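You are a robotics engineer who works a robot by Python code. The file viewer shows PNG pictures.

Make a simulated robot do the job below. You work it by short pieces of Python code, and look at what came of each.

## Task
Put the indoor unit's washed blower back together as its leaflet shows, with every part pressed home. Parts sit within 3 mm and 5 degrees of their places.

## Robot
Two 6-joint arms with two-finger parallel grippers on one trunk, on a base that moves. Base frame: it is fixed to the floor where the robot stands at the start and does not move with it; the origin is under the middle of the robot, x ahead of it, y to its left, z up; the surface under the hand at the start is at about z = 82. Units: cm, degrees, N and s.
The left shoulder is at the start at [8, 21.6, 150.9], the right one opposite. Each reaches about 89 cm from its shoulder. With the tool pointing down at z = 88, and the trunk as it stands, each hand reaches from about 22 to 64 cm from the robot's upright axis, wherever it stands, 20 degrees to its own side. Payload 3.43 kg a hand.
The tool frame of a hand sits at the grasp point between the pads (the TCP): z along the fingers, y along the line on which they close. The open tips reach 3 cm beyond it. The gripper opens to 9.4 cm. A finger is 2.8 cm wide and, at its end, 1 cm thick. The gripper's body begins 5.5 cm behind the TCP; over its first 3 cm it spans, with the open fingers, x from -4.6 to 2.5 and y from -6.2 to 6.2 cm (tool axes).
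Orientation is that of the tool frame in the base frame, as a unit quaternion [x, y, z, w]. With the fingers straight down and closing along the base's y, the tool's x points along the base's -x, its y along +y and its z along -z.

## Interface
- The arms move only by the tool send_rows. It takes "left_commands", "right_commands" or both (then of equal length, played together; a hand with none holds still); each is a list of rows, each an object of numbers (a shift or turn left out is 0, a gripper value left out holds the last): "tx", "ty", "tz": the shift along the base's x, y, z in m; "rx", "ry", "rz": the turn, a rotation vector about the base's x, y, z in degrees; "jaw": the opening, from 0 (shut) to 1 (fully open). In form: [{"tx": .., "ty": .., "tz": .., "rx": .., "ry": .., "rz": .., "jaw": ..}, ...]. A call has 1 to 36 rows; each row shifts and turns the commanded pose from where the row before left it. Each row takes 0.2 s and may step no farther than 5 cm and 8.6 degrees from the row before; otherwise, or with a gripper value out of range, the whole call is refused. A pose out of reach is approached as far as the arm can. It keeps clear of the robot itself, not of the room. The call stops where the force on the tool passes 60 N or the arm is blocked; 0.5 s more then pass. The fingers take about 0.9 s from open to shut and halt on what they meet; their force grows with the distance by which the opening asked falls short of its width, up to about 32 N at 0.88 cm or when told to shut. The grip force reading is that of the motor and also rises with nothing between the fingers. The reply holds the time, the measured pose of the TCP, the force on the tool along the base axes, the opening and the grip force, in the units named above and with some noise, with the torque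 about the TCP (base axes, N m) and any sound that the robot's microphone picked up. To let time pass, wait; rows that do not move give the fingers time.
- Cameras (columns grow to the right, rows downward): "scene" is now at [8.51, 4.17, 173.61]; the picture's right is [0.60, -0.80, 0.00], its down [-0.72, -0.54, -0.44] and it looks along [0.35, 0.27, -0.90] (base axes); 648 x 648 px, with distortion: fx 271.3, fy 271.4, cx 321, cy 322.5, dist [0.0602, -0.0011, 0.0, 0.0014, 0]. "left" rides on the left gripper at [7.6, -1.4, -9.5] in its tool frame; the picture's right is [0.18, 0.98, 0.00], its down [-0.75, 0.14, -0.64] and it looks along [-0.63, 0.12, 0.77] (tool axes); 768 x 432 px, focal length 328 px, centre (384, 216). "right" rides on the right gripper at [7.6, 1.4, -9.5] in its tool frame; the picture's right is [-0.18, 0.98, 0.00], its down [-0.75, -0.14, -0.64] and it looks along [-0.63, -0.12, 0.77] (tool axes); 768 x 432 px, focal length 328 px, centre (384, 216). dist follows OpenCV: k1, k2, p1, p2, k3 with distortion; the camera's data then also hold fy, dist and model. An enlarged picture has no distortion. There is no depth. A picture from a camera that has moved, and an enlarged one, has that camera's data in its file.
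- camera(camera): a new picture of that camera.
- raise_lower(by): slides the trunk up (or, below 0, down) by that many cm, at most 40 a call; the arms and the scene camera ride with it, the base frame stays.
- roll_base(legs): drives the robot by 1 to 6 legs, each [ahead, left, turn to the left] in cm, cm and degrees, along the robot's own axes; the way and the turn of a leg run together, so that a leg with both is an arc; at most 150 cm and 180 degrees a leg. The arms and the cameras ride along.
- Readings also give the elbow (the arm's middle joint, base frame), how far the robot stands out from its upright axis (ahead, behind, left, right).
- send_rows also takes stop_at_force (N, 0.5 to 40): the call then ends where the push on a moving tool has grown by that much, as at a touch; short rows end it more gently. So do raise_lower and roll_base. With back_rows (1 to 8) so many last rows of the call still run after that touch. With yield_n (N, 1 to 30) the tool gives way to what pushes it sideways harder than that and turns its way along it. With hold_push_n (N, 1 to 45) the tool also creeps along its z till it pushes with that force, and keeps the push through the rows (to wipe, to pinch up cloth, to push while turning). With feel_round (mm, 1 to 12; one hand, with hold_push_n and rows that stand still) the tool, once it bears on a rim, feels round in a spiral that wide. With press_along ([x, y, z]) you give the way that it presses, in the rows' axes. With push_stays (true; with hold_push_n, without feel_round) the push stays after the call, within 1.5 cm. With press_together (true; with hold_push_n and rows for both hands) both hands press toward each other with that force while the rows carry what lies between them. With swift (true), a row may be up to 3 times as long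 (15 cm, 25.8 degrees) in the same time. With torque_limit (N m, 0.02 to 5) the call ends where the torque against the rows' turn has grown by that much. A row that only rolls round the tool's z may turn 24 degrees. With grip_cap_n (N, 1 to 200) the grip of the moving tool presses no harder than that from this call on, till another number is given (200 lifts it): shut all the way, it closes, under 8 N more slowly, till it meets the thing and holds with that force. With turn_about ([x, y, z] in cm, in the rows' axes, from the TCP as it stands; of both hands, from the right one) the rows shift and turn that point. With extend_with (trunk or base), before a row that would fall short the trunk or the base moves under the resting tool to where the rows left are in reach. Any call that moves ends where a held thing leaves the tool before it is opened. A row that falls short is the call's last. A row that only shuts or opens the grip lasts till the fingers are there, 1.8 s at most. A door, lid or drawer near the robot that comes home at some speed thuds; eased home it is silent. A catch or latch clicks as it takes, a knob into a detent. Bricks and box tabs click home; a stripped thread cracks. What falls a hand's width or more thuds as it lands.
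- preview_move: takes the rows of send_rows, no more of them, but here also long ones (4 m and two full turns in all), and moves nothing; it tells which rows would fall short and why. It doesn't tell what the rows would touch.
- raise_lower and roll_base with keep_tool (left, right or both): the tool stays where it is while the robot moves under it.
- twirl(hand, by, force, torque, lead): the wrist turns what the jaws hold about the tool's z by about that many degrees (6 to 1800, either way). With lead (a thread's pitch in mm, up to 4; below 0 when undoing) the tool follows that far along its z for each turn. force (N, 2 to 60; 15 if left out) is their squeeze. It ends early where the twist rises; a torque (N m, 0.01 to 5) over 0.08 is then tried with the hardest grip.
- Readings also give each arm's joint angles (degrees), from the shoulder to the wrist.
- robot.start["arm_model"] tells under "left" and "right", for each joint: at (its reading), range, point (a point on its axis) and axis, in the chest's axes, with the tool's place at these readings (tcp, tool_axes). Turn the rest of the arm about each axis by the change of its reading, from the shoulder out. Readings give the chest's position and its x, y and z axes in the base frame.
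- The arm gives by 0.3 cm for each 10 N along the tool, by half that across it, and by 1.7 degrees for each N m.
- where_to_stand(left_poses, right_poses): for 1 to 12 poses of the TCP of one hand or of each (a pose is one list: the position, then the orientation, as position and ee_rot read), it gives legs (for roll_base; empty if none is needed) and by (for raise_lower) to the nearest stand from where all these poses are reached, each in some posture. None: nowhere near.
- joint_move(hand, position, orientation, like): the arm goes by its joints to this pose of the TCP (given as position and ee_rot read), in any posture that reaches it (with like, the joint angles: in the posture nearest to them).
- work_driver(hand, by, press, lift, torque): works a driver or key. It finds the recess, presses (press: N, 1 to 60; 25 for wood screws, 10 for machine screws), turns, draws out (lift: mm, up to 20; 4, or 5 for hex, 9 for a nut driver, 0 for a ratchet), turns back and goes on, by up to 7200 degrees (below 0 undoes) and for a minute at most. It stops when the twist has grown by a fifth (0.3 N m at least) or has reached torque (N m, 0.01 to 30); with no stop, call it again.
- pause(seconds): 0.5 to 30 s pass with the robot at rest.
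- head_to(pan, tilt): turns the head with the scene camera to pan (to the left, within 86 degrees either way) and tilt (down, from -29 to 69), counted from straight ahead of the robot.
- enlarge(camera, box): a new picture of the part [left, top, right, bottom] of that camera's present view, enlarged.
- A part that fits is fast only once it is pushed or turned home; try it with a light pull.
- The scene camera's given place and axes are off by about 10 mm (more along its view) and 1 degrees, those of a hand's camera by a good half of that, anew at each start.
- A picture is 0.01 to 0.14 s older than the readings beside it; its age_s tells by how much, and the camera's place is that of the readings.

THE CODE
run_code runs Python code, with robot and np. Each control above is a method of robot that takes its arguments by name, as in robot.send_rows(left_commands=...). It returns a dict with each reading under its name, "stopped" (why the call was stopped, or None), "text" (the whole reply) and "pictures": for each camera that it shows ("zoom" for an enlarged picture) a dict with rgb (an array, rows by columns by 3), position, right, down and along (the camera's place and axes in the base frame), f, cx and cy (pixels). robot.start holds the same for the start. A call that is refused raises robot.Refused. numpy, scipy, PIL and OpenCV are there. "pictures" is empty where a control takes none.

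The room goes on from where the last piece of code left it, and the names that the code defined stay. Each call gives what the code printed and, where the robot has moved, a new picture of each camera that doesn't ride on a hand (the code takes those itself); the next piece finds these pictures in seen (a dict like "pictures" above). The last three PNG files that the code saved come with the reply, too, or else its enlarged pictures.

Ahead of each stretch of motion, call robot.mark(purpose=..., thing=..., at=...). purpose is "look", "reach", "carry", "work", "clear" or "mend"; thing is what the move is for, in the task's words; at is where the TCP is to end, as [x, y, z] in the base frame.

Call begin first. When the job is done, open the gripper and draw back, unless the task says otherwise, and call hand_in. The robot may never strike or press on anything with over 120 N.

Request:
begin()

```text
The code runs in /workdir/runs/start0.
time: 0.0
left_position: [37.09, 51.89, 105.89]
left_ee_rot: [-0.001, 1.0, 0.0, 0.0]
left_force: [-0.3, -0.4, 0.4]
left_moment: [-0.03, -0.03, 0.02]
left_width: 9.38
left_gripper_force: 0.0
left_joint angles: [46.1, 12.9, 0.0, 102.1, 0.0, -115.0, -46.1]
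left_elbow: [15.99, 29.97, 116.42]
right_position: [52.7, 7.02, 108.15]
right_ee_rot: [-0.001, 1.0, 0.001, 0.001]
right_force: [0.5, -0.4, 1.2]
right_moment: [-0.01, -0.01, 0.0]
right_width: 9.41
right_gripper_force: 0.1
right_joint angles: [-32.5, 30.8, 0.0, 78.6, 0.0, -109.3, 32.5]
right_elbow: [26.29, -9.67, 121.47]
trunk travel left (down, up): [-84.0, 0.0]
robot x, y, heading: [0.05, 0.36, 0.0]
stands out: [57.9, 33.2, 58.1, 31.2]
chest position: [0.12, -0.04, 150.89]
chest axes: [[1.0, 0.0, -0.0002], [0.0, 1.0, -0.0001], [0.0002, 0.0001, 1.0]]
head pan, tilt: [37.2, 63.9]
at 0 s; pictures: scene
```

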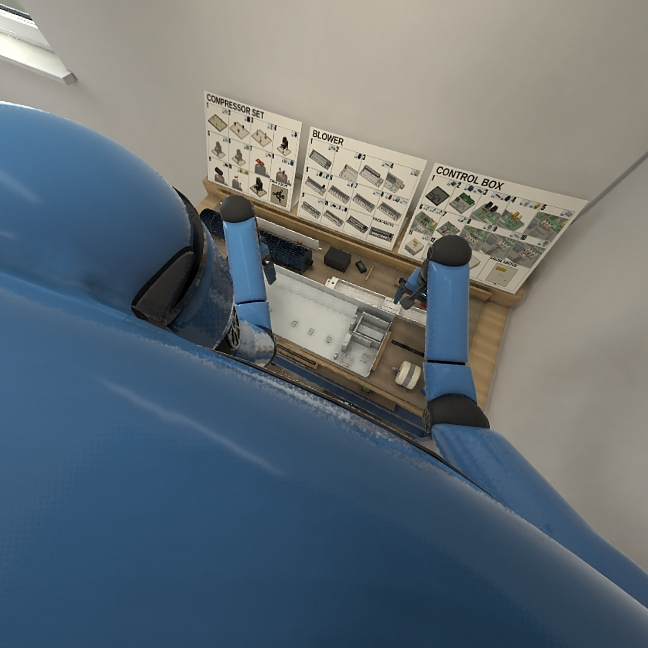

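```python
from PIL import Image
def save(p,name):
    Image.fromarray(p['rgb']).save(name)
r=robot.enlarge(camera='scene',box=[295,120,431,256]); save(r['pictures']['zoom'],'a.png'); print(r['text'])
r=robot.enlarge(camera='scene',box=[190,180,450,440]); save(r['pictures']['zoom'],'b.png')
print(r['pictures']['zoom']['rgb'].shape)
print(robot.start.keys())
print(robot.start['arm_model'])
```

```text
4.82 times; it has an f, cx and cy of its own
(648, 648, 3)
dict_keys(['stopped', 'text', 'time', 'left_position', 'left_ee_rot', 'left_force', 'left_moment', 'left_width', 'left_gripper_force', 'left_joint angles', 'left_elbow', 'right_position', 'right_ee_rot', 'right_force', 'right_moment', 'right_width', 'right_gripper_force', 'right_joint angles', 'right_elbow', 'trunk travel left (down, up)', 'robot x, y, heading', 'stands out', 'chest position', 'chest axes', 'head pan, tilt', 'pictures', 'arm_model'])
{'left': {'at': [46.12, 12.91, 0.0, 102.14, 0.0, -115.05, -46.12], 'range': [[-107.0, 107.0], [-66.0, 124.0], [0.0, 0.0], [2.0, 147.0], [-164.0, 164.0], [-115.0, 115.0], [-172.0, 172.0]], 'point': [[7.97, 21.54, 10.21], [7.97, 21.54, 0.03], [9.65, 23.3, -10.57], [16.09, 29.98, -34.47], [23.55, 37.75, -33.52], [37.11, 51.85, -24.37], [37.11, 51.85, -31.37]], 'axis': [[-0.0002, -0.0001, 1.0], [0.7208, -0.6931, 0.0001], [0.0, 0.0, 0.0], [0.7208, -0.6931, 0.0001], [-0.6279, -0.653, -0.4236], [0.7208, -0.6931, 0.0], [-0.0002, -0.0002, 1.0]], 'slides': [False, False, False, False, False, False, False], 'tcp': [37.12, 51.85, -44.87], 'tool_axes': [[-1.0, -0.0001, -0.0002], [-0.0001, 1.0, 0.0002], [0.0002, 0.0002, -1.0]]}, 'right': {'at': [-32.54, 30.85, 0.0, 78.61, 0.01, -109.28, 32.52], 'range': [[-107.0, 107.0], [-66.0, 124.0], [0.0, 0.0], [2.0, 147.0], [-164.0, 164.0], [-115.0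, 115.0], [-172.0, 172.0]], 'point': [[7.97, -21.58, 10.21], [7.97, -21.58, 0.02], [12.67, -18.58, -9.31], [26.32, -9.87, -29.19], [35.44, -4.05, -29.29], [52.6, 6.9, -22.09], [52.62, 6.91, -29.09]], 'axis': [[0.0002, 0.0001, -1.0], [0.538, -0.843, 0.0], [0.0, 0.0, 0.0], [0.538, -0.843, 0.0], [0.7947, 0.5072, 0.3334], [0.538, -0.843, -0.0001], [0.0028, 0.0019, -1.0]], 'slides': [False, False, False, False, False, False, False], 'tcp': [52.65, 6.94, -42.59], 'tool_axes': [[-1.0, -0.0005, -0.0028], [-0.0005, 1.0, 0.0019], [0.0028, 0.0019, -1.0]]}}
at 0 s; pictures: a.png, b.png
```

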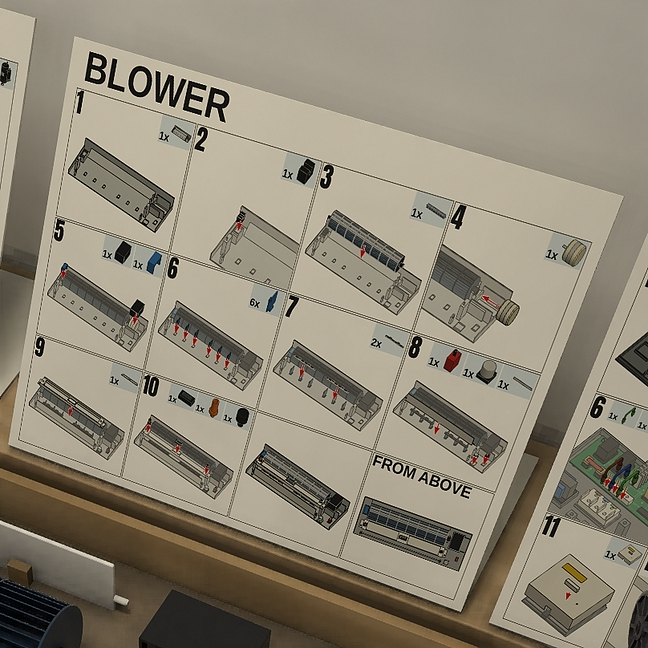

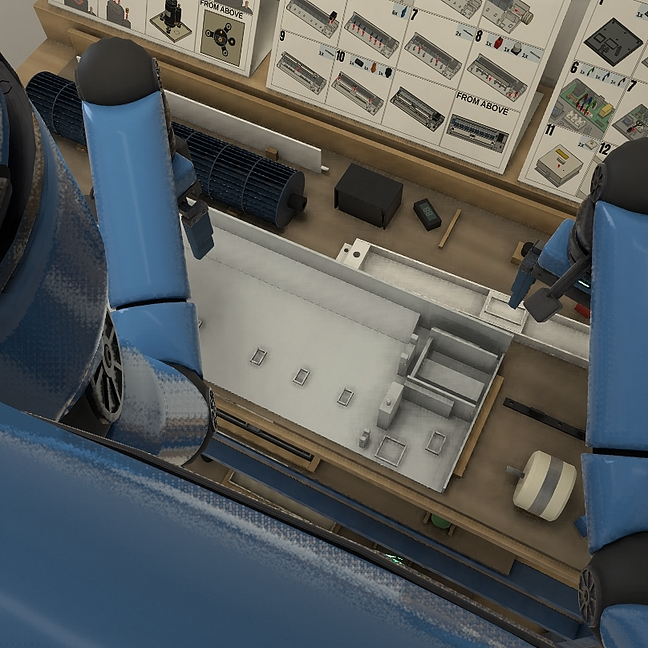

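```python
import cv2
def up(p,name,s=2):
    im=Image.fromarray(p['rgb'] if isinstance(p,dict) else p); im=im.resize((int(im.width*s),int(im.height*s)),Image.LANCZOS); im.save(name)
r=robot.enlarge(camera='scene',box=[300,132,370,202]); up(r['pictures']['zoom'],'a.png');print(r['text'])
r=robot.camera(camera='left'); up(r['pictures']['left'],'b.png',1.5); print({k:v for k,v in r['pictures']['left'].items() if k!='rgb'})
r=robot.camera(camera='right'); up(r['pictures']['right'],'c.png',1.5);print({k:v for k,v in r['pictures']['right'].items() if k!='rgb'})
```

```text
9.38 times; it has an f, cx and cy of its own
{'position': array([ 29.45,  50.41, 115.42]), 'right': array([-1.848e-01,  9.828e-01, -9.000e-04]), 'down': array([0.7536, 0.1423, 0.6416]), 'along': array([ 0.6307,  0.1178, -0.767 ]), 'f': 328.0, 'cx': 384.0, 'cy': 216.0, 'age_s': 0.106}
{'position': array([ 45.03,   8.28, 117.73]), 'right': array([1.837e-01, 9.830e-01, 6.000e-04]), 'down': array([ 0.7518, -0.141 ,  0.6441]), 'along': array([ 0.6333, -0.1178, -0.7649]), 'f': 328.0, 'cx': 384.0, 'cy': 216.0, 'age_s': 0.102}
at 0 s; pictures: a.png, b.png, c.png
```

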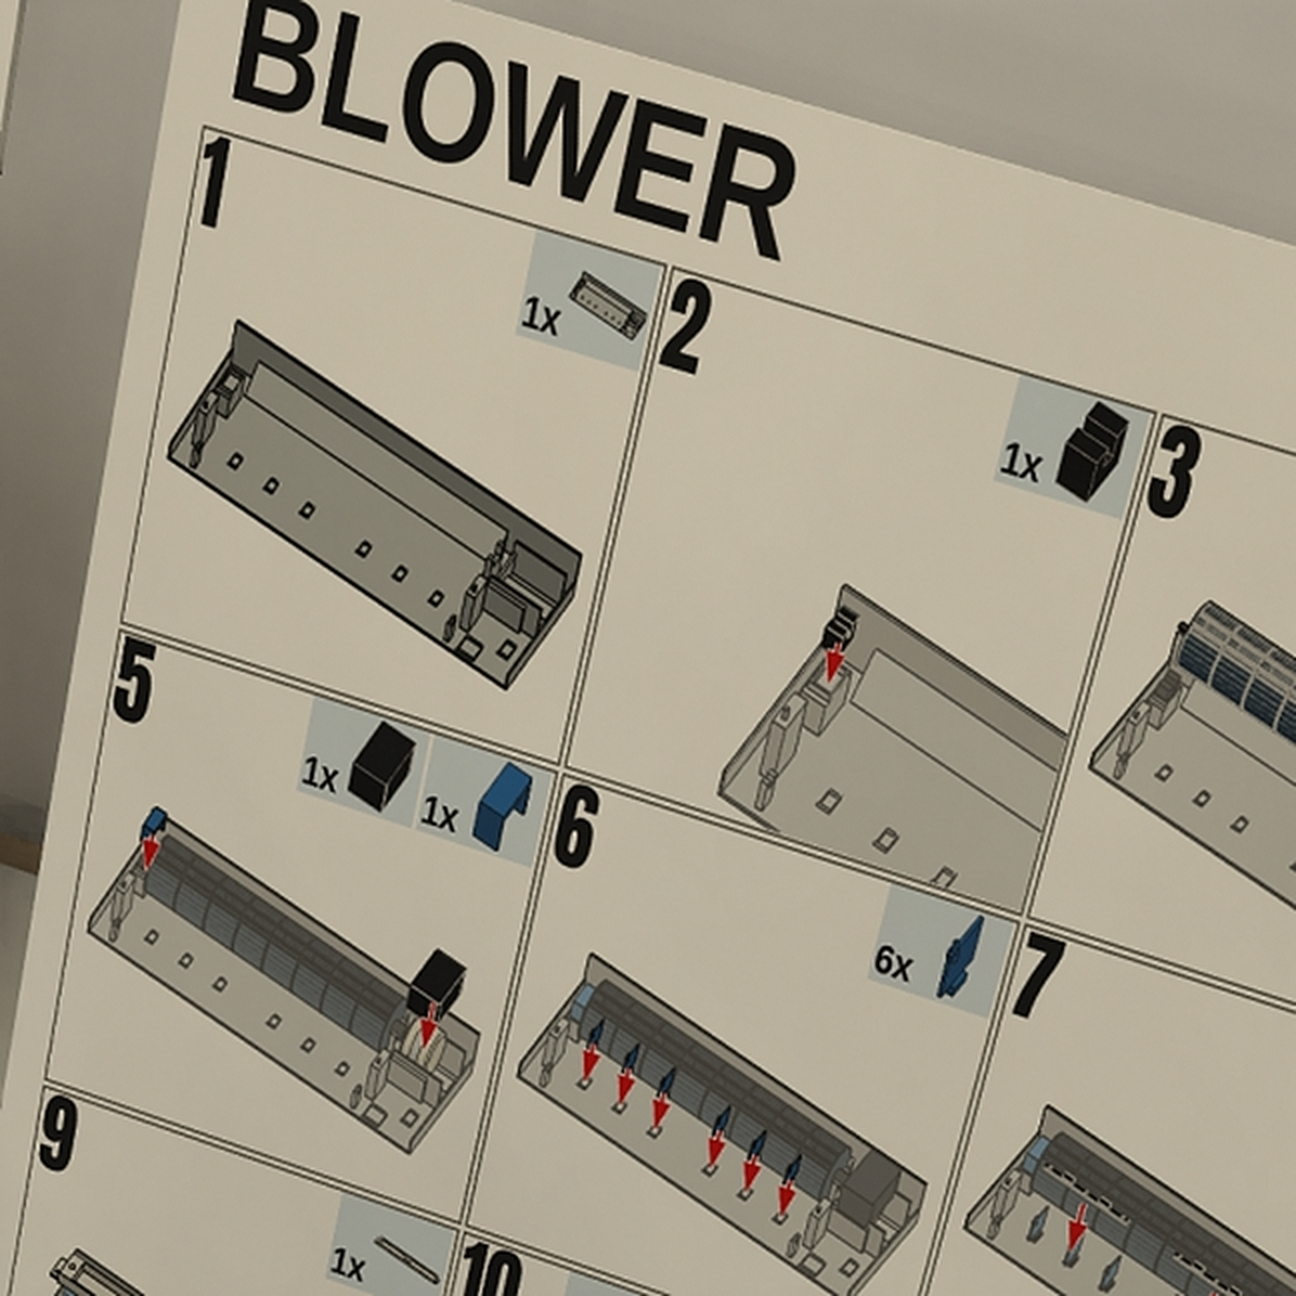

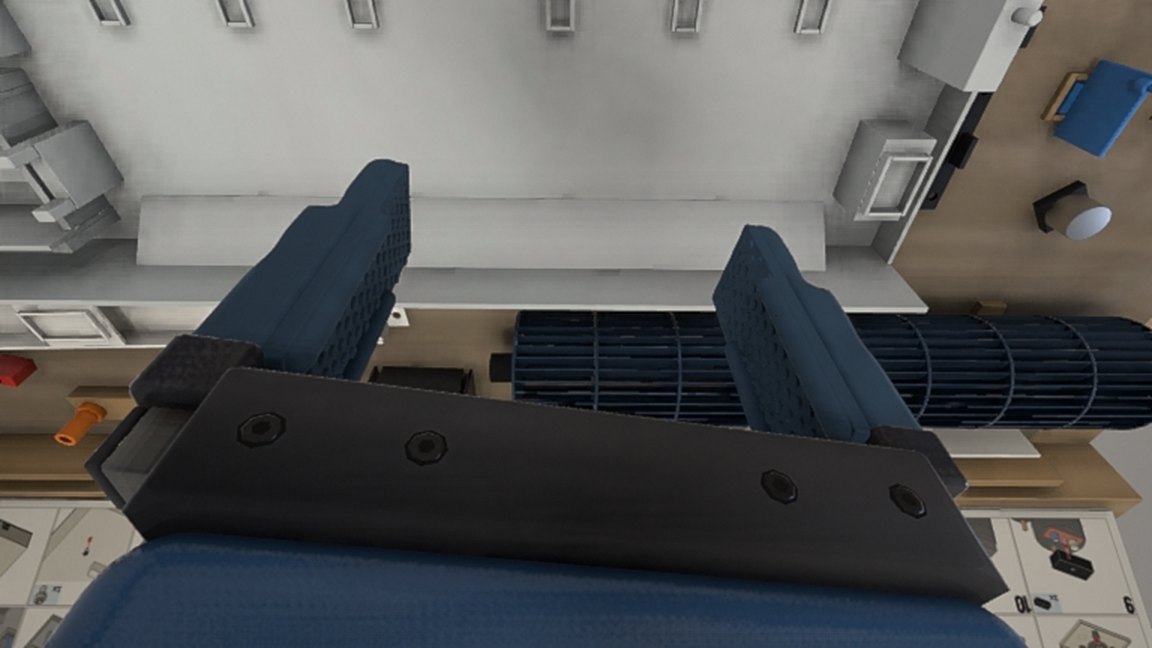

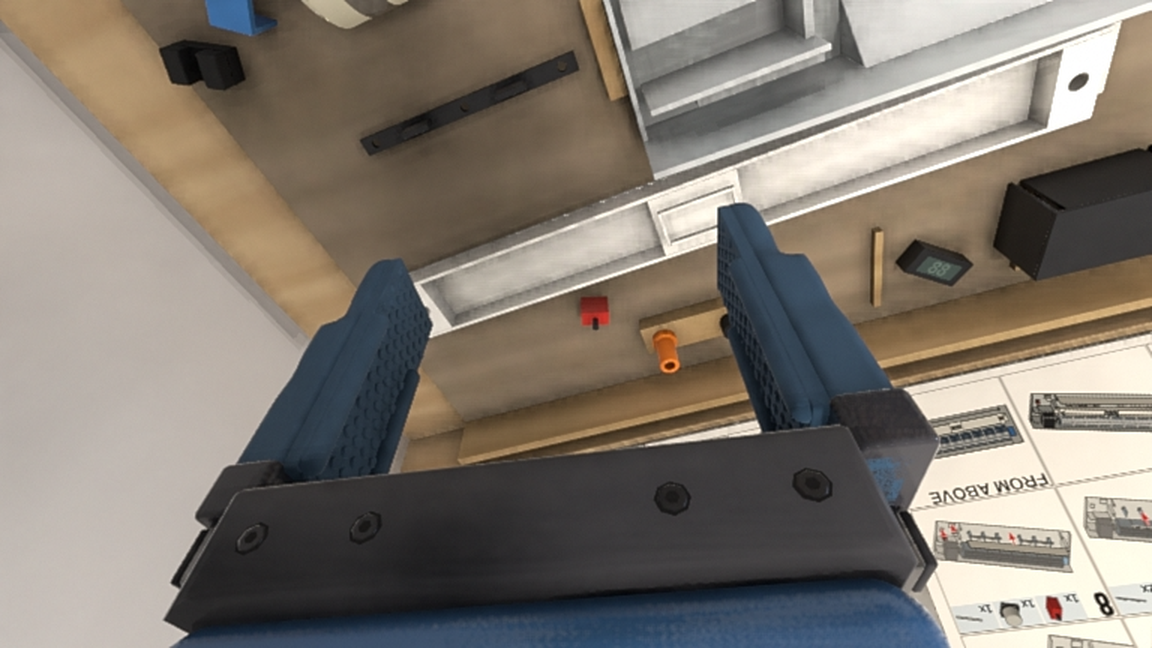

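```python
r=robot.enlarge(camera='scene',box=[350,145,425,220]); up(r['pictures']['zoom'],'a.png')
r=robot.enlarge(camera='scene',box=[294,166,364,236]); up(r['pictures']['zoom'],'b.png')
r=robot.enlarge(camera='scene',box=[340,182,412,254]); up(r['pictures']['zoom'],'c.png')
```

```text
at 0 s; pictures: a.png, b.png, c.png
```

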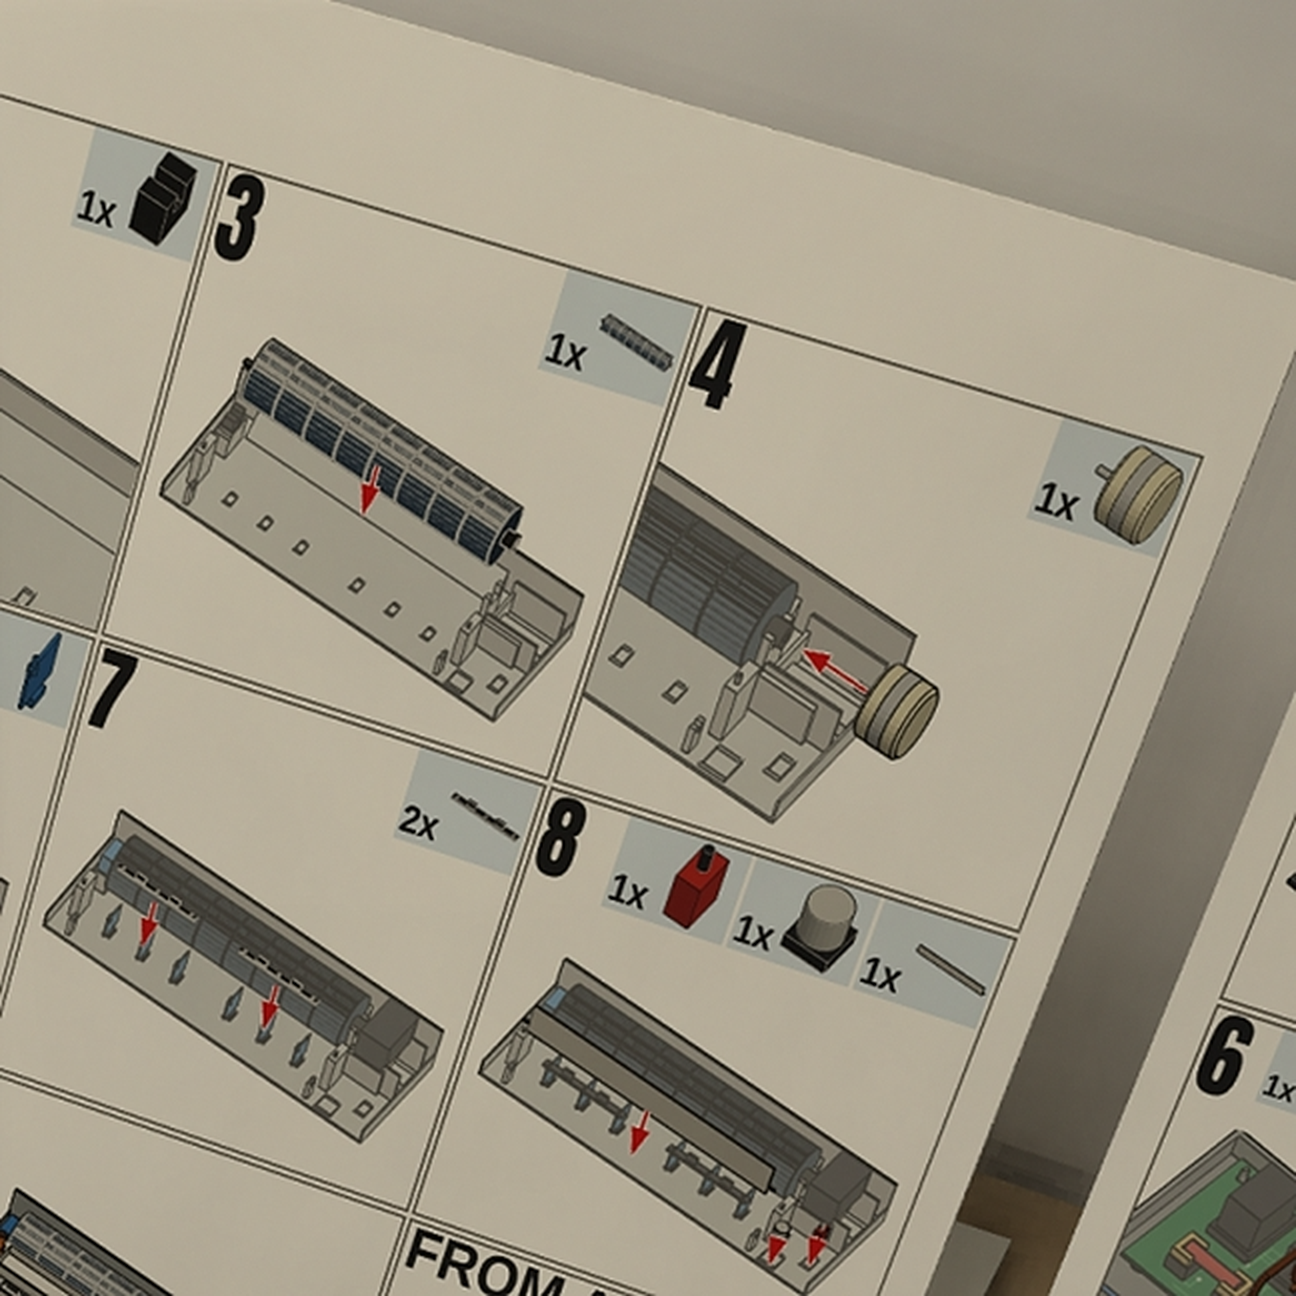

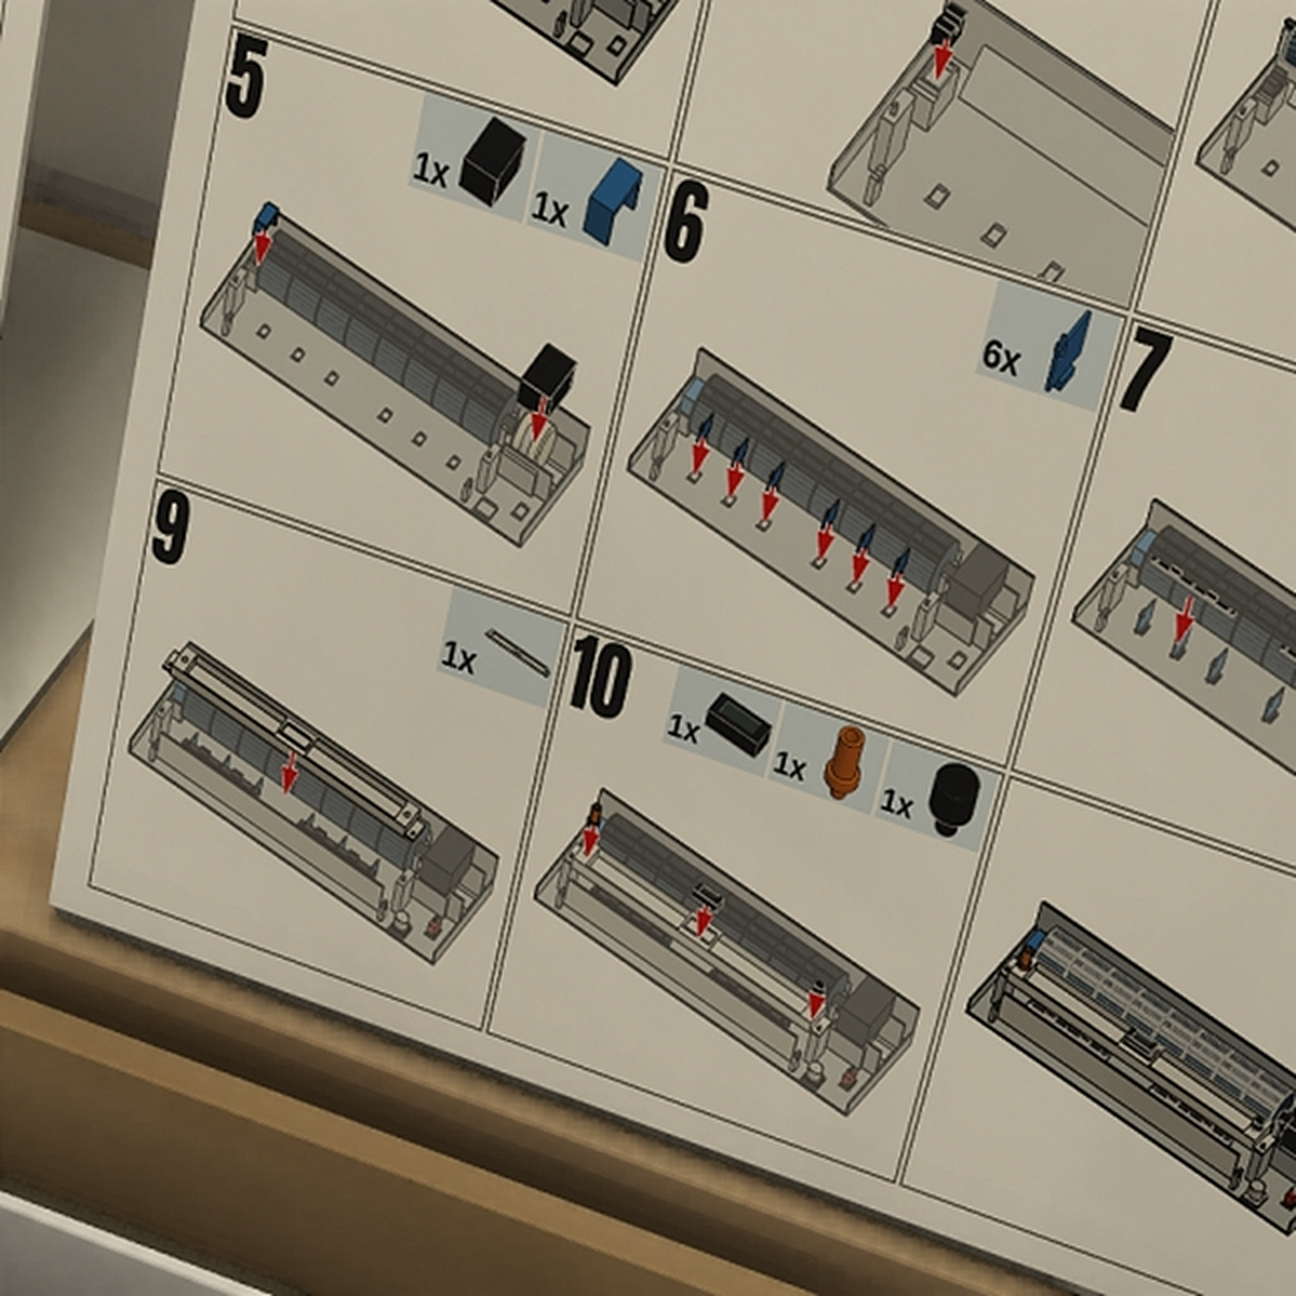

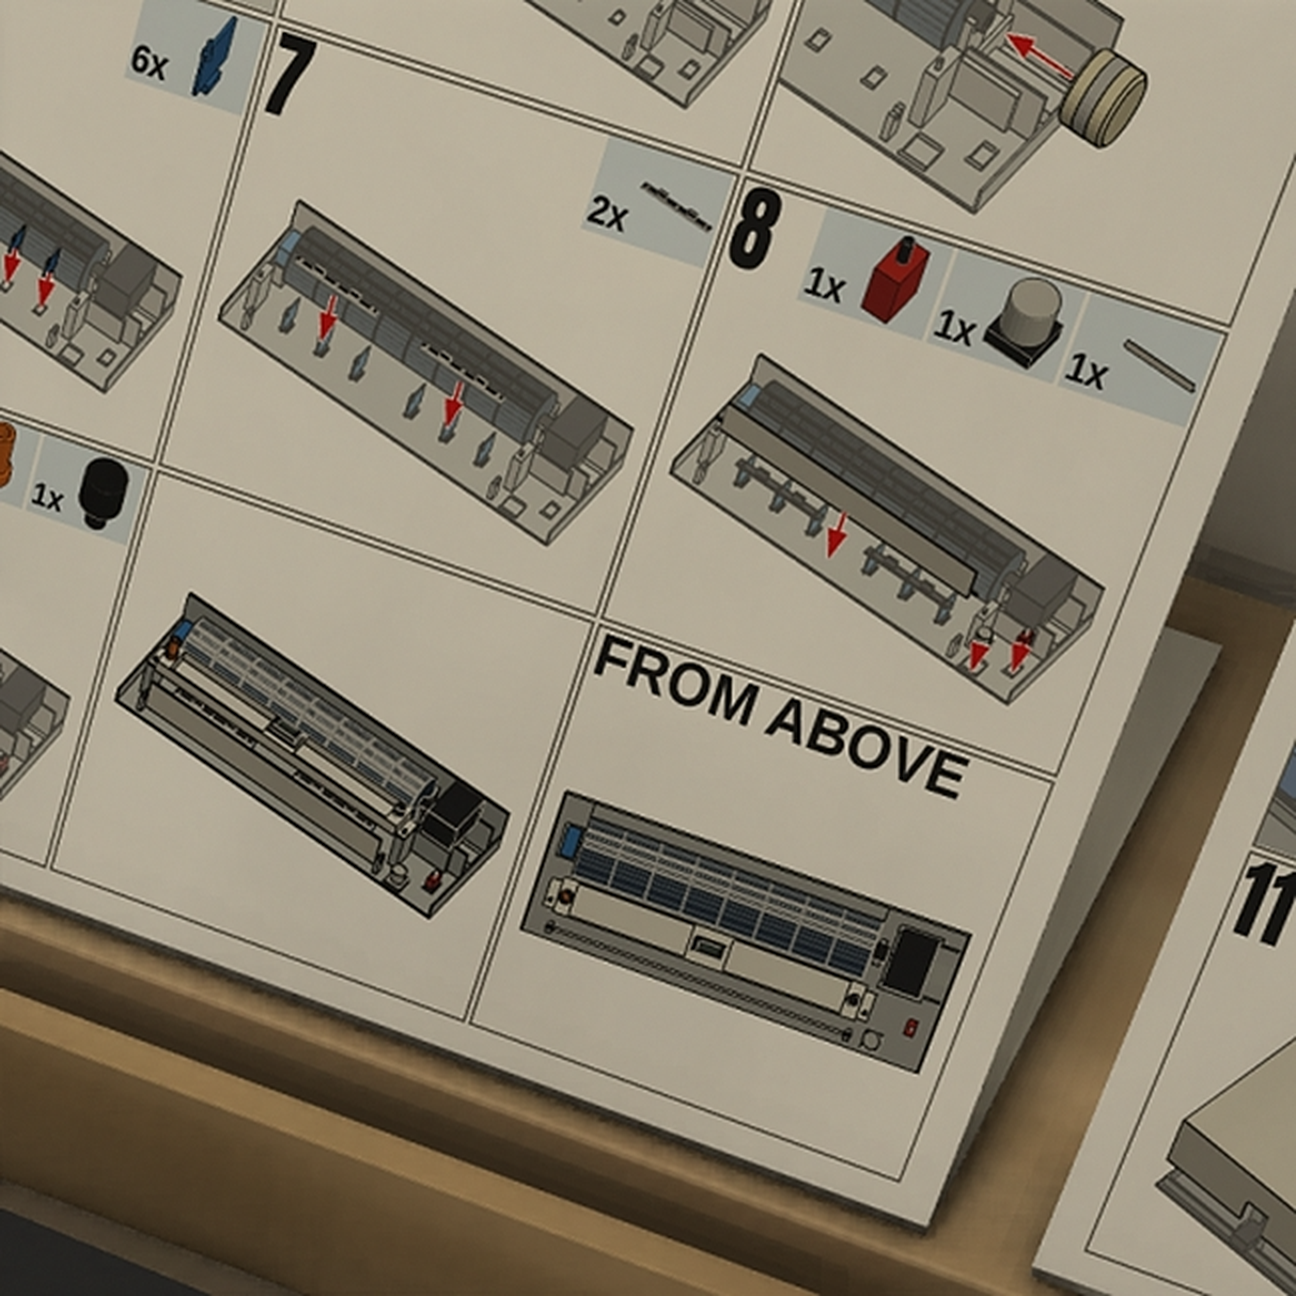

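```python
r=robot.enlarge(camera='scene',box=[190,190,320,320]); up(r['pictures']['zoom'],'a.png')
r=robot.enlarge(camera='scene',box=[310,240,440,370]); up(r['pictures']['zoom'],'b.png')
r=robot.enlarge(camera='scene',box=[370,280,520,430]); up(r['pictures']['zoom'],'c.png')
print({k:v for k,v in r['pictures']['zoom'].items() if k!='rgb'})
print({k:v for k,v in robot.start['pictures']['scene'].items() if k!='rgb'})
```

```text
{'position': array([  8.51,   4.17, 173.61]), 'right': array([ 0.6049, -0.7963,  0.    ]), 'down': array([-0.7153, -0.5433, -0.4395]), 'along': array([ 0.35  ,  0.2659, -0.8982]), 'f': 1183.3, 'cx': -201.5, 'cy': 184.4, 'age_s': 0.114}
{'position': array([  8.51,   4.17, 173.61]), 'right': array([ 0.6049, -0.7963,  0.    ]), 'down': array([-0.7153, -0.5433, -0.4395]), 'along': array([ 0.35  ,  0.2659, -0.8982]), 'f': 271.3, 'cx': 321.0, 'cy': 322.5, 'fy': 271.4, 'dist': array([ 0.0602, -0.0011,  0.    ,  0.0014,  0.    ]), 'model': 'radial', 'age_s': 0.114}
at 0 s; pictures: a.png, b.png, c.png
```

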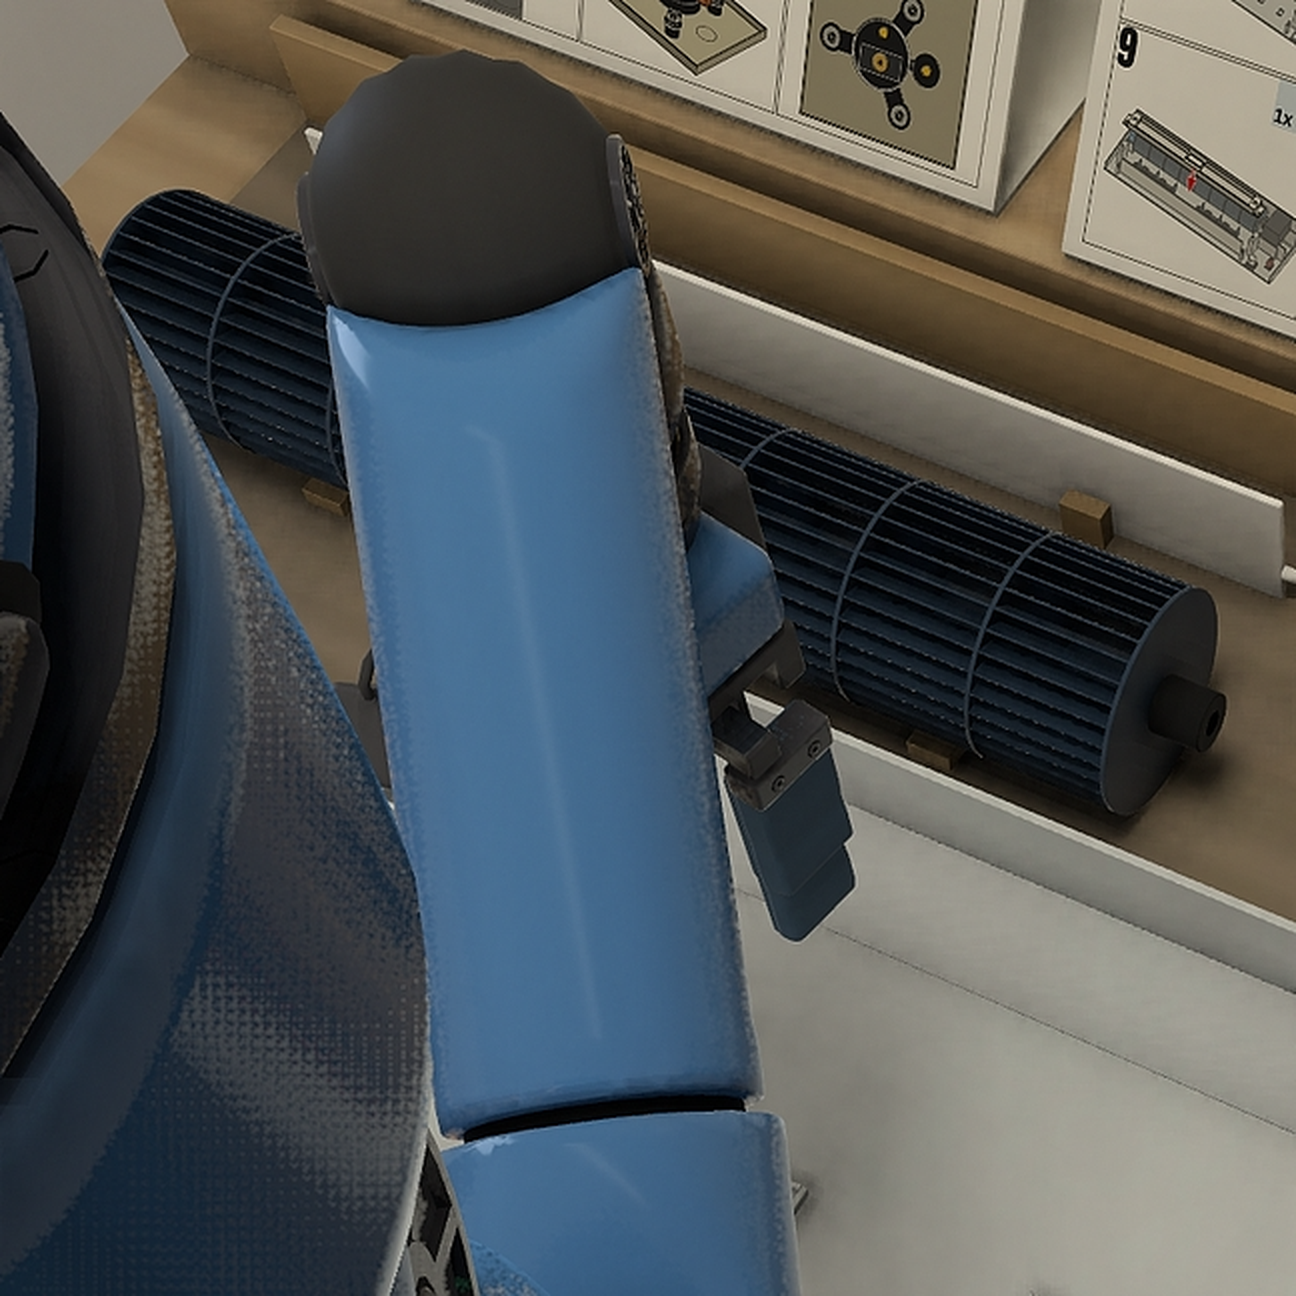

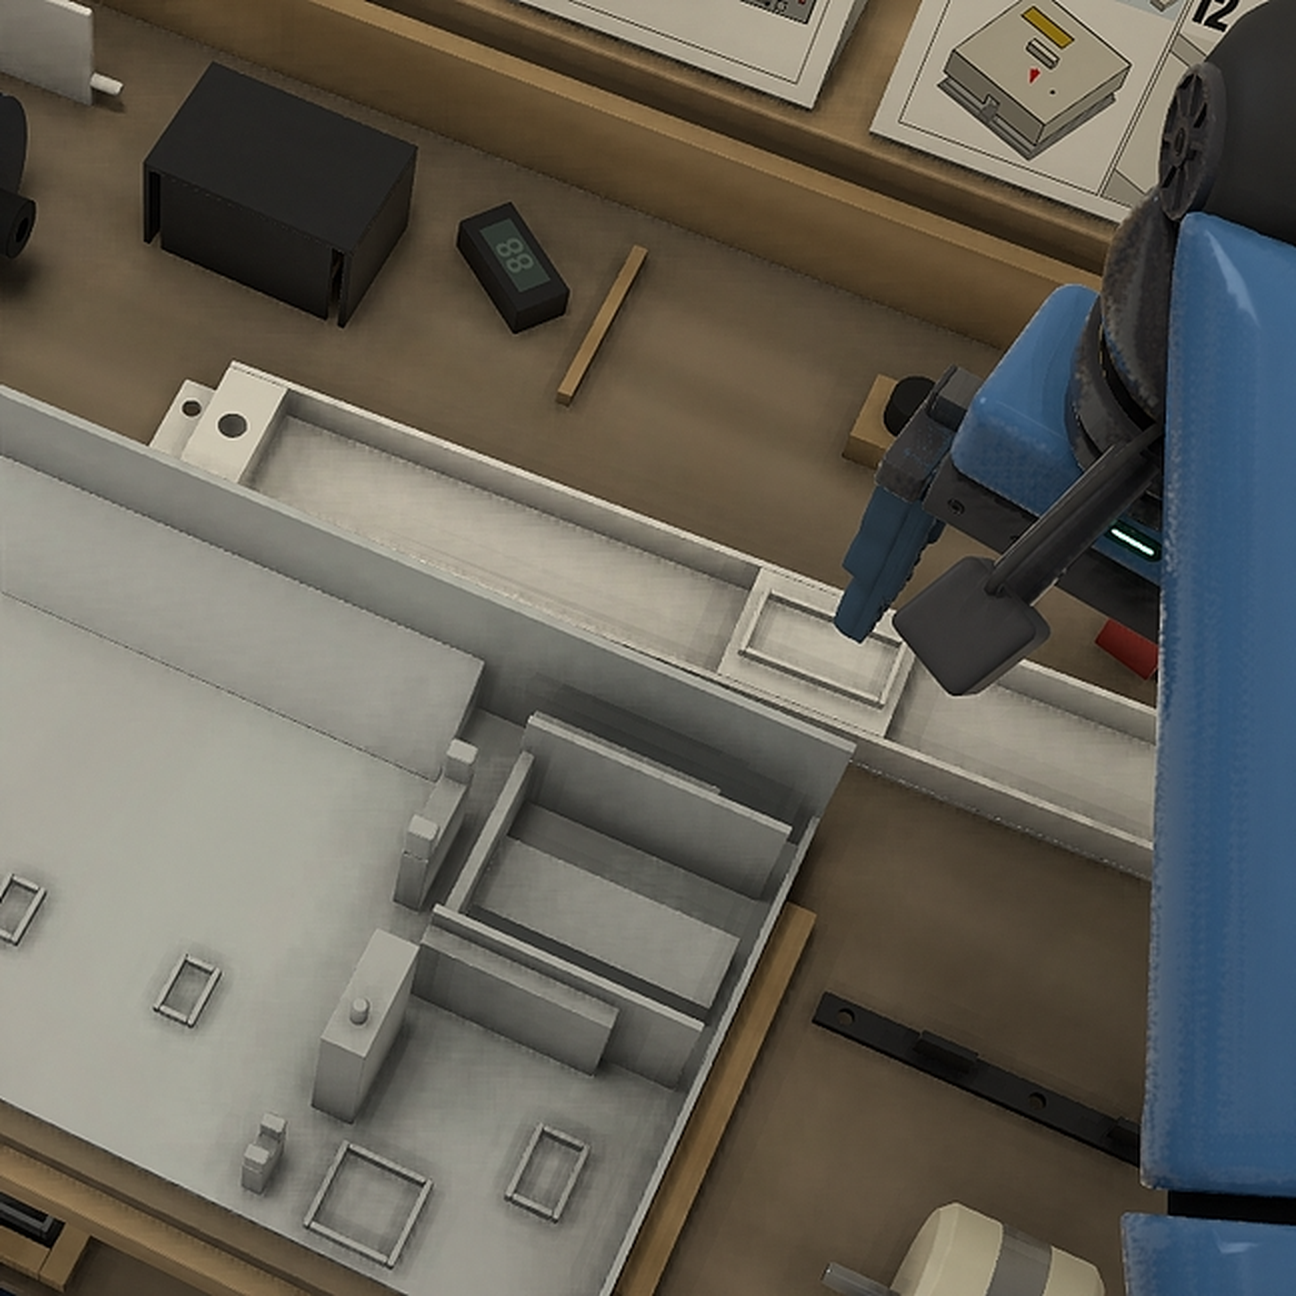

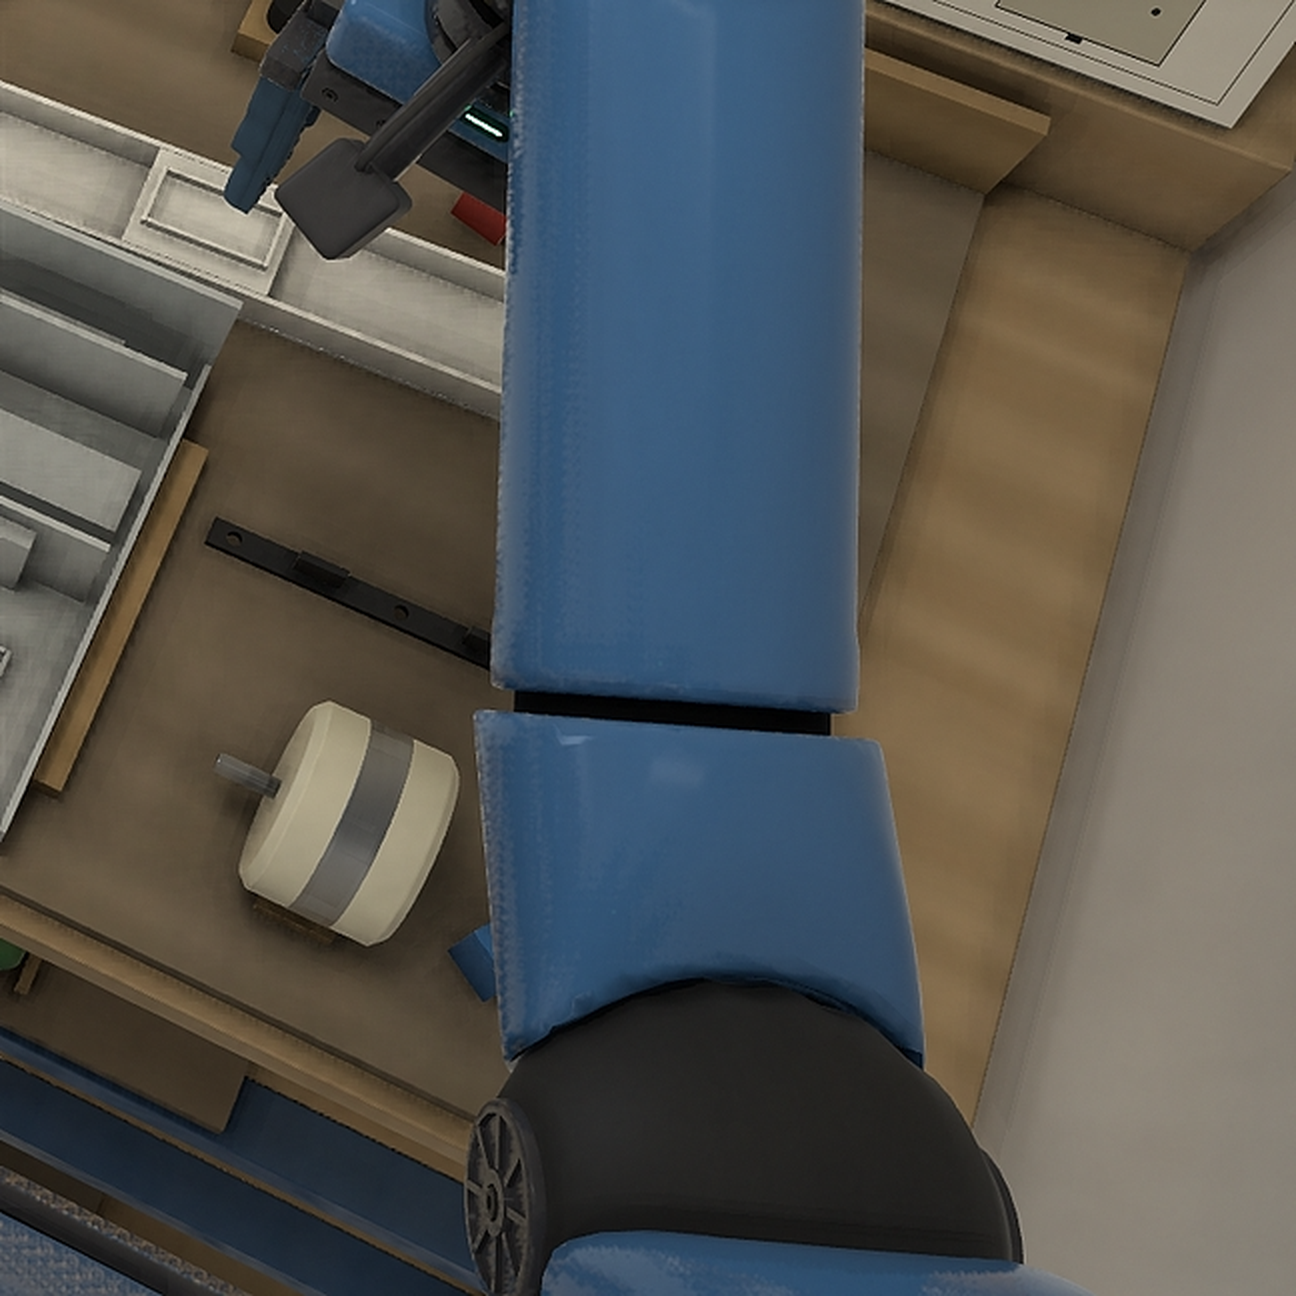

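```python
import time, pickle, os
from scipy.spatial.transform import Rotation as Rot
t=time.time(); r=robot.enlarge(camera='left',box=[0,0,256,144]); print(time.time()-t, r['pictures']['zoom']['rgb'].shape, r.keys())
print({k:v for k,v in r['pictures']['zoom'].items() if k!='rgb'})
t=time.time(); r=robot.enlarge(camera='left',box=[0,0,200,200]); print(time.time()-t, r['pictures']['zoom']['rgb'].shape)
print({k:v for k,v in r['pictures']['zoom'].items() if k!='rgb'})
for i in range(4):
    r=robot.camera(camera='left'); print(r['pictures']['left']['position'], r['pictures']['left']['along'], r['text'], list(r.keys()))
print(os.listdir('.'), os.cpu_count())
```

```text
0.8548595905303955 (432, 768, 3) dict_keys(['stopped', 'text', '3.00 times; it has an f, cx and cy of its own', 'pictures'])
{'position': array([ 29.45,  50.41, 115.42]), 'right': array([-1.848e-01,  9.828e-01, -9.000e-04]), 'down': array([0.7536, 0.1423, 0.6416]), 'along': array([ 0.6307,  0.1178, -0.767 ]), 'f': 984.0, 'cx': 1152.0, 'cy': 648.0, 'age_s': 0.106}
0.558387279510498 (432, 768, 3)
{'position': array([ 29.45,  50.41, 115.42]), 'right': array([-1.848e-01,  9.828e-01, -9.000e-04]), 'down': array([0.7536, 0.1423, 0.6416]), 'along': array([ 0.6307,  0.1178, -0.767 ]), 'f': 708.5, 'cx': 829.4, 'cy': 466.6, 'age_s': 0.106}
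[ 29.45  50.41 115.42] [ 0.6307  0.1178 -0.767 ] taken ['stopped', 'text', 'taken', 'pictures']
[ 29.45  50.41 115.42] [ 0.6307  0.1178 -0.767 ] taken ['stopped', 'text', 'taken', 'pictures']
[ 29.45  50.41 115.42] [ 0.6307  0.1178 -0.767 ] taken ['stopped', 'text', 'taken', 'pictures']
[ 29.45  50.41 115.42] [ 0.6307  0.1178 -0.767 ] taken ['stopped', 'text', 'taken', 'pictures']
['now.json', '.link', '.new', 'a.png', '.mark', 'c.png', '.shown', 'printed.txt', 'pics', 'b.png'] 2
at 0 s; pictures: 013_zoom.png, 014_zoom.png
```

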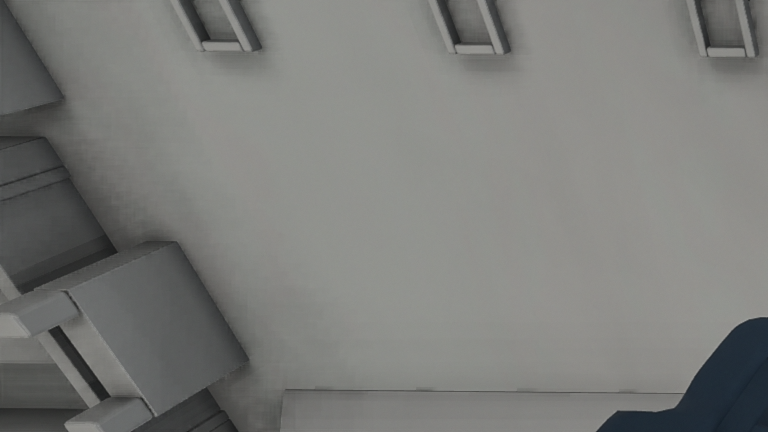

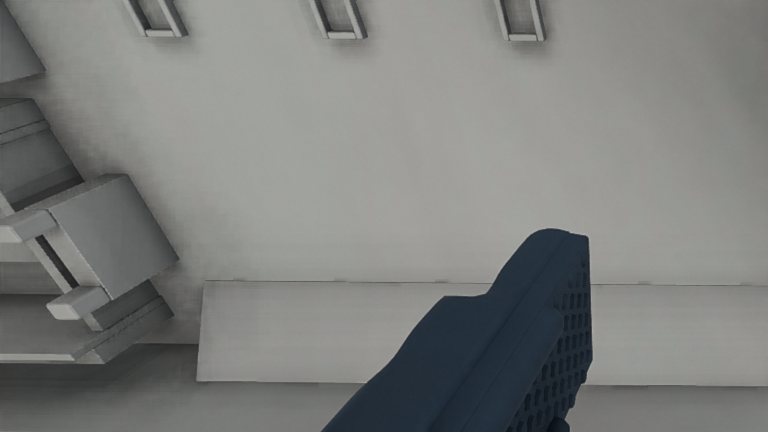

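```python
lib = r'''
import numpy as np, cv2, time, pickle, os
from PIL import Image, ImageDraw
from scipy.spatial.transform import Rotation as Rot
from scipy.optimize import least_squares
np.set_printoptions(precision=3,suppress=True,linewidth=160)
def orth(M):
    U,_,Vt=np.linalg.svd(M); return U@Vt
class View:
    def __init__(s,cam,rgb,pos,R,f,cx,cy):
        s.cam=cam;s.rgb=rgb;s.pos0=np.array(pos,float);s.R0=orth(R);s.f=f;s.cx=cx;s.cy=cy
    def pose(s):
        d=CAL[s.cam]
        if getattr(s,'fix',None) is not None: return s.fix
        return s.pos0+s.R0@d[:3], s.R0@Rot.from_rotvec(np.radians(d[3:6])).as_matrix()
    def proj(s,P):
        p,R=s.pose(); Q=(np.asarray(P,float)-p)@R
        return np.stack([s.f*Q[...,0]/Q[...,2]+s.cx,s.f*Q[...,1]/Q[...,2]+s.cy],-1)
    def depth(s,P):
        p,R=s.pose(); return ((np.asarray(P,float)-p)@R)[...,2]
    def ray(s,uv):
        p,R=s.pose(); uv=np.asarray(uv,float)
        d=np.stack([(uv[...,0]-s.cx)/s.f,(uv[...,1]-s.cy)/s.f,np.ones(uv.shape[:-1])],-1)@R.T
        return p,d/np.linalg.norm(d,axis=-1,keepdims=True)
    def hit(s,uv,z):
        p,d=s.ray(uv); t=(z-p[2])/d[...,2]; return p+d*t[...,None]
CAL={'scene':np.zeros(6),'left':np.zeros(6),'right':np.zeros(6)}
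V={}
def mkview(cam,p):
    return View(cam,p['rgb'],p['position'],np.stack([p['right'],p['down'],p['along']],1),p['f'],p['cx'],p['cy'])
def hires(robot,cam,k=3,box=None,name=None):
    W,H=(648,648) if cam=='scene' else (768,432)
    if box is None: box=[0,0,W,H]
    tw,th=W/k,H/k
    ov=0.9 if cam=='scene' else 1.0
    nx=max(1,int(np.ceil((box[2]-box[0]-tw)/(tw*ov)-1e-6))+1); ny=max(1,int(np.ceil((box[3]-box[1]-th)/(th*ov)-1e-6))+1)
    xs=np.linspace(box[0],max(box[0],box[2]-tw),nx); ys=np.linspace(box[1],max(box[1],box[3]-th),ny)
    T=[]
    for y in ys:
        for x in xs:
            x=min(x,W-tw);y=min(y,H-th)
            T.append(robot.enlarge(camera=cam,box=[float(x),float(y),float(x+tw),float(y+th)])['pictures']['zoom'])
    f=(271.3 if cam=='scene' else 328.)*k
    x0=min(-t['cx']/t['f'] for t in T); x1=max((W-t['cx'])/t['f'] for t in T)
    y0=min(-t['cy']/t['f'] for t in T); y1=max((H-t['cy'])/t['f'] for t in T)
    cx=-x0*f; cy=-y0*f; w=int(round((x1-x0)*f)); h=int(round((y1-y0)*f))
    out=np.zeros((h,w,3),np.uint8)
    for t in T:
        a=f/t['f']; M=np.array([[a,0,cx-a*t['cx']+0.5*a-0.5],[0,a,cy-a*t['cy']+0.5*a-0.5]])
        im=cv2.warpAffine(t['rgb'],M,(w,h),flags=cv2.INTER_CUBIC,borderMode=cv2.BORDER_REPLICATE)
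        m=cv2.warpAffine(np.ones((H,W),np.uint8),M,(w,h),flags=cv2.INTER_NEAREST)>0
        out[m]=im[m]
    t=T[0]
    v=View(cam,out,t['position'],np.stack([t['right'],t['down'],t['along']],1),f,cx,cy)
    if name: V[name]=v
    return v
def gam(im,g=1.0):
    return im if g==1.0 else (255*(im/255.)**g).astype(np.uint8)
'''
open('lib1.py','w').write(lib); exec(lib)
hires(robot,'scene',5,[170,170,530,440],'s0'); hires(robot,'left',3,None,'l0'); hires(robot,'right',3,None,'r0')
TH=np.radians(10.6)
def ortho(v,z,xr,yr,s=10,th=0):
    # image: up = +x', left = +y'
    xs=np.arange(xr[1],xr[0],-1/s)-0.5/s; ys=np.arange(yr[1],yr[0],-1/s)-0.5/s
    X,Y=np.meshgrid(xs,ys,indexing='ij')
    c,sn=np.cos(th),np.sin(th)
    P=np.stack([c*X-sn*Y,sn*X+c*Y,np.full_like(X,z)],-1)
    uv=(v.proj(P)-0.5).astype(np.float32); uv[v.depth(P)<=0]=-10
    im=cv2.remap(v.rgb,uv[...,0],uv[...,1],cv2.INTER_LINEAR)
    return im
def grid(im,xr,yr,s,step=5):
    I=Image.fromarray(im); d=ImageDraw.Draw(I,'RGBA')
    for x in np.arange(np.ceil(xr[0]/step)*step,xr[1],step):
        r=(xr[1]-x)*s; d.line([(0,r),(I.width,r)],fill=(255,255,0,60)); d.text((2,r-11),'%g'%x,fill=(255,255,0,255))
    for y in np.arange(np.ceil(yr[0]/step)*step,yr[1],step):
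        c=(yr[1]-y)*s; d.line([(c,0),(c,I.height)],fill=(255,255,0,60)); d.text((c+2,2),'%g'%y,fill=(255,255,0,255))
    return I
for n,fn in [('s0','a.png'),('l0','b.png'),('r0','c.png')]:
    grid(gam(ortho(V[n],82,(15,90),(-45,100),11,TH),0.8),(15,90),(-45,100),11).save(fn)
```

```text
at 0 s; pictures: a.png, b.png, c.png
```

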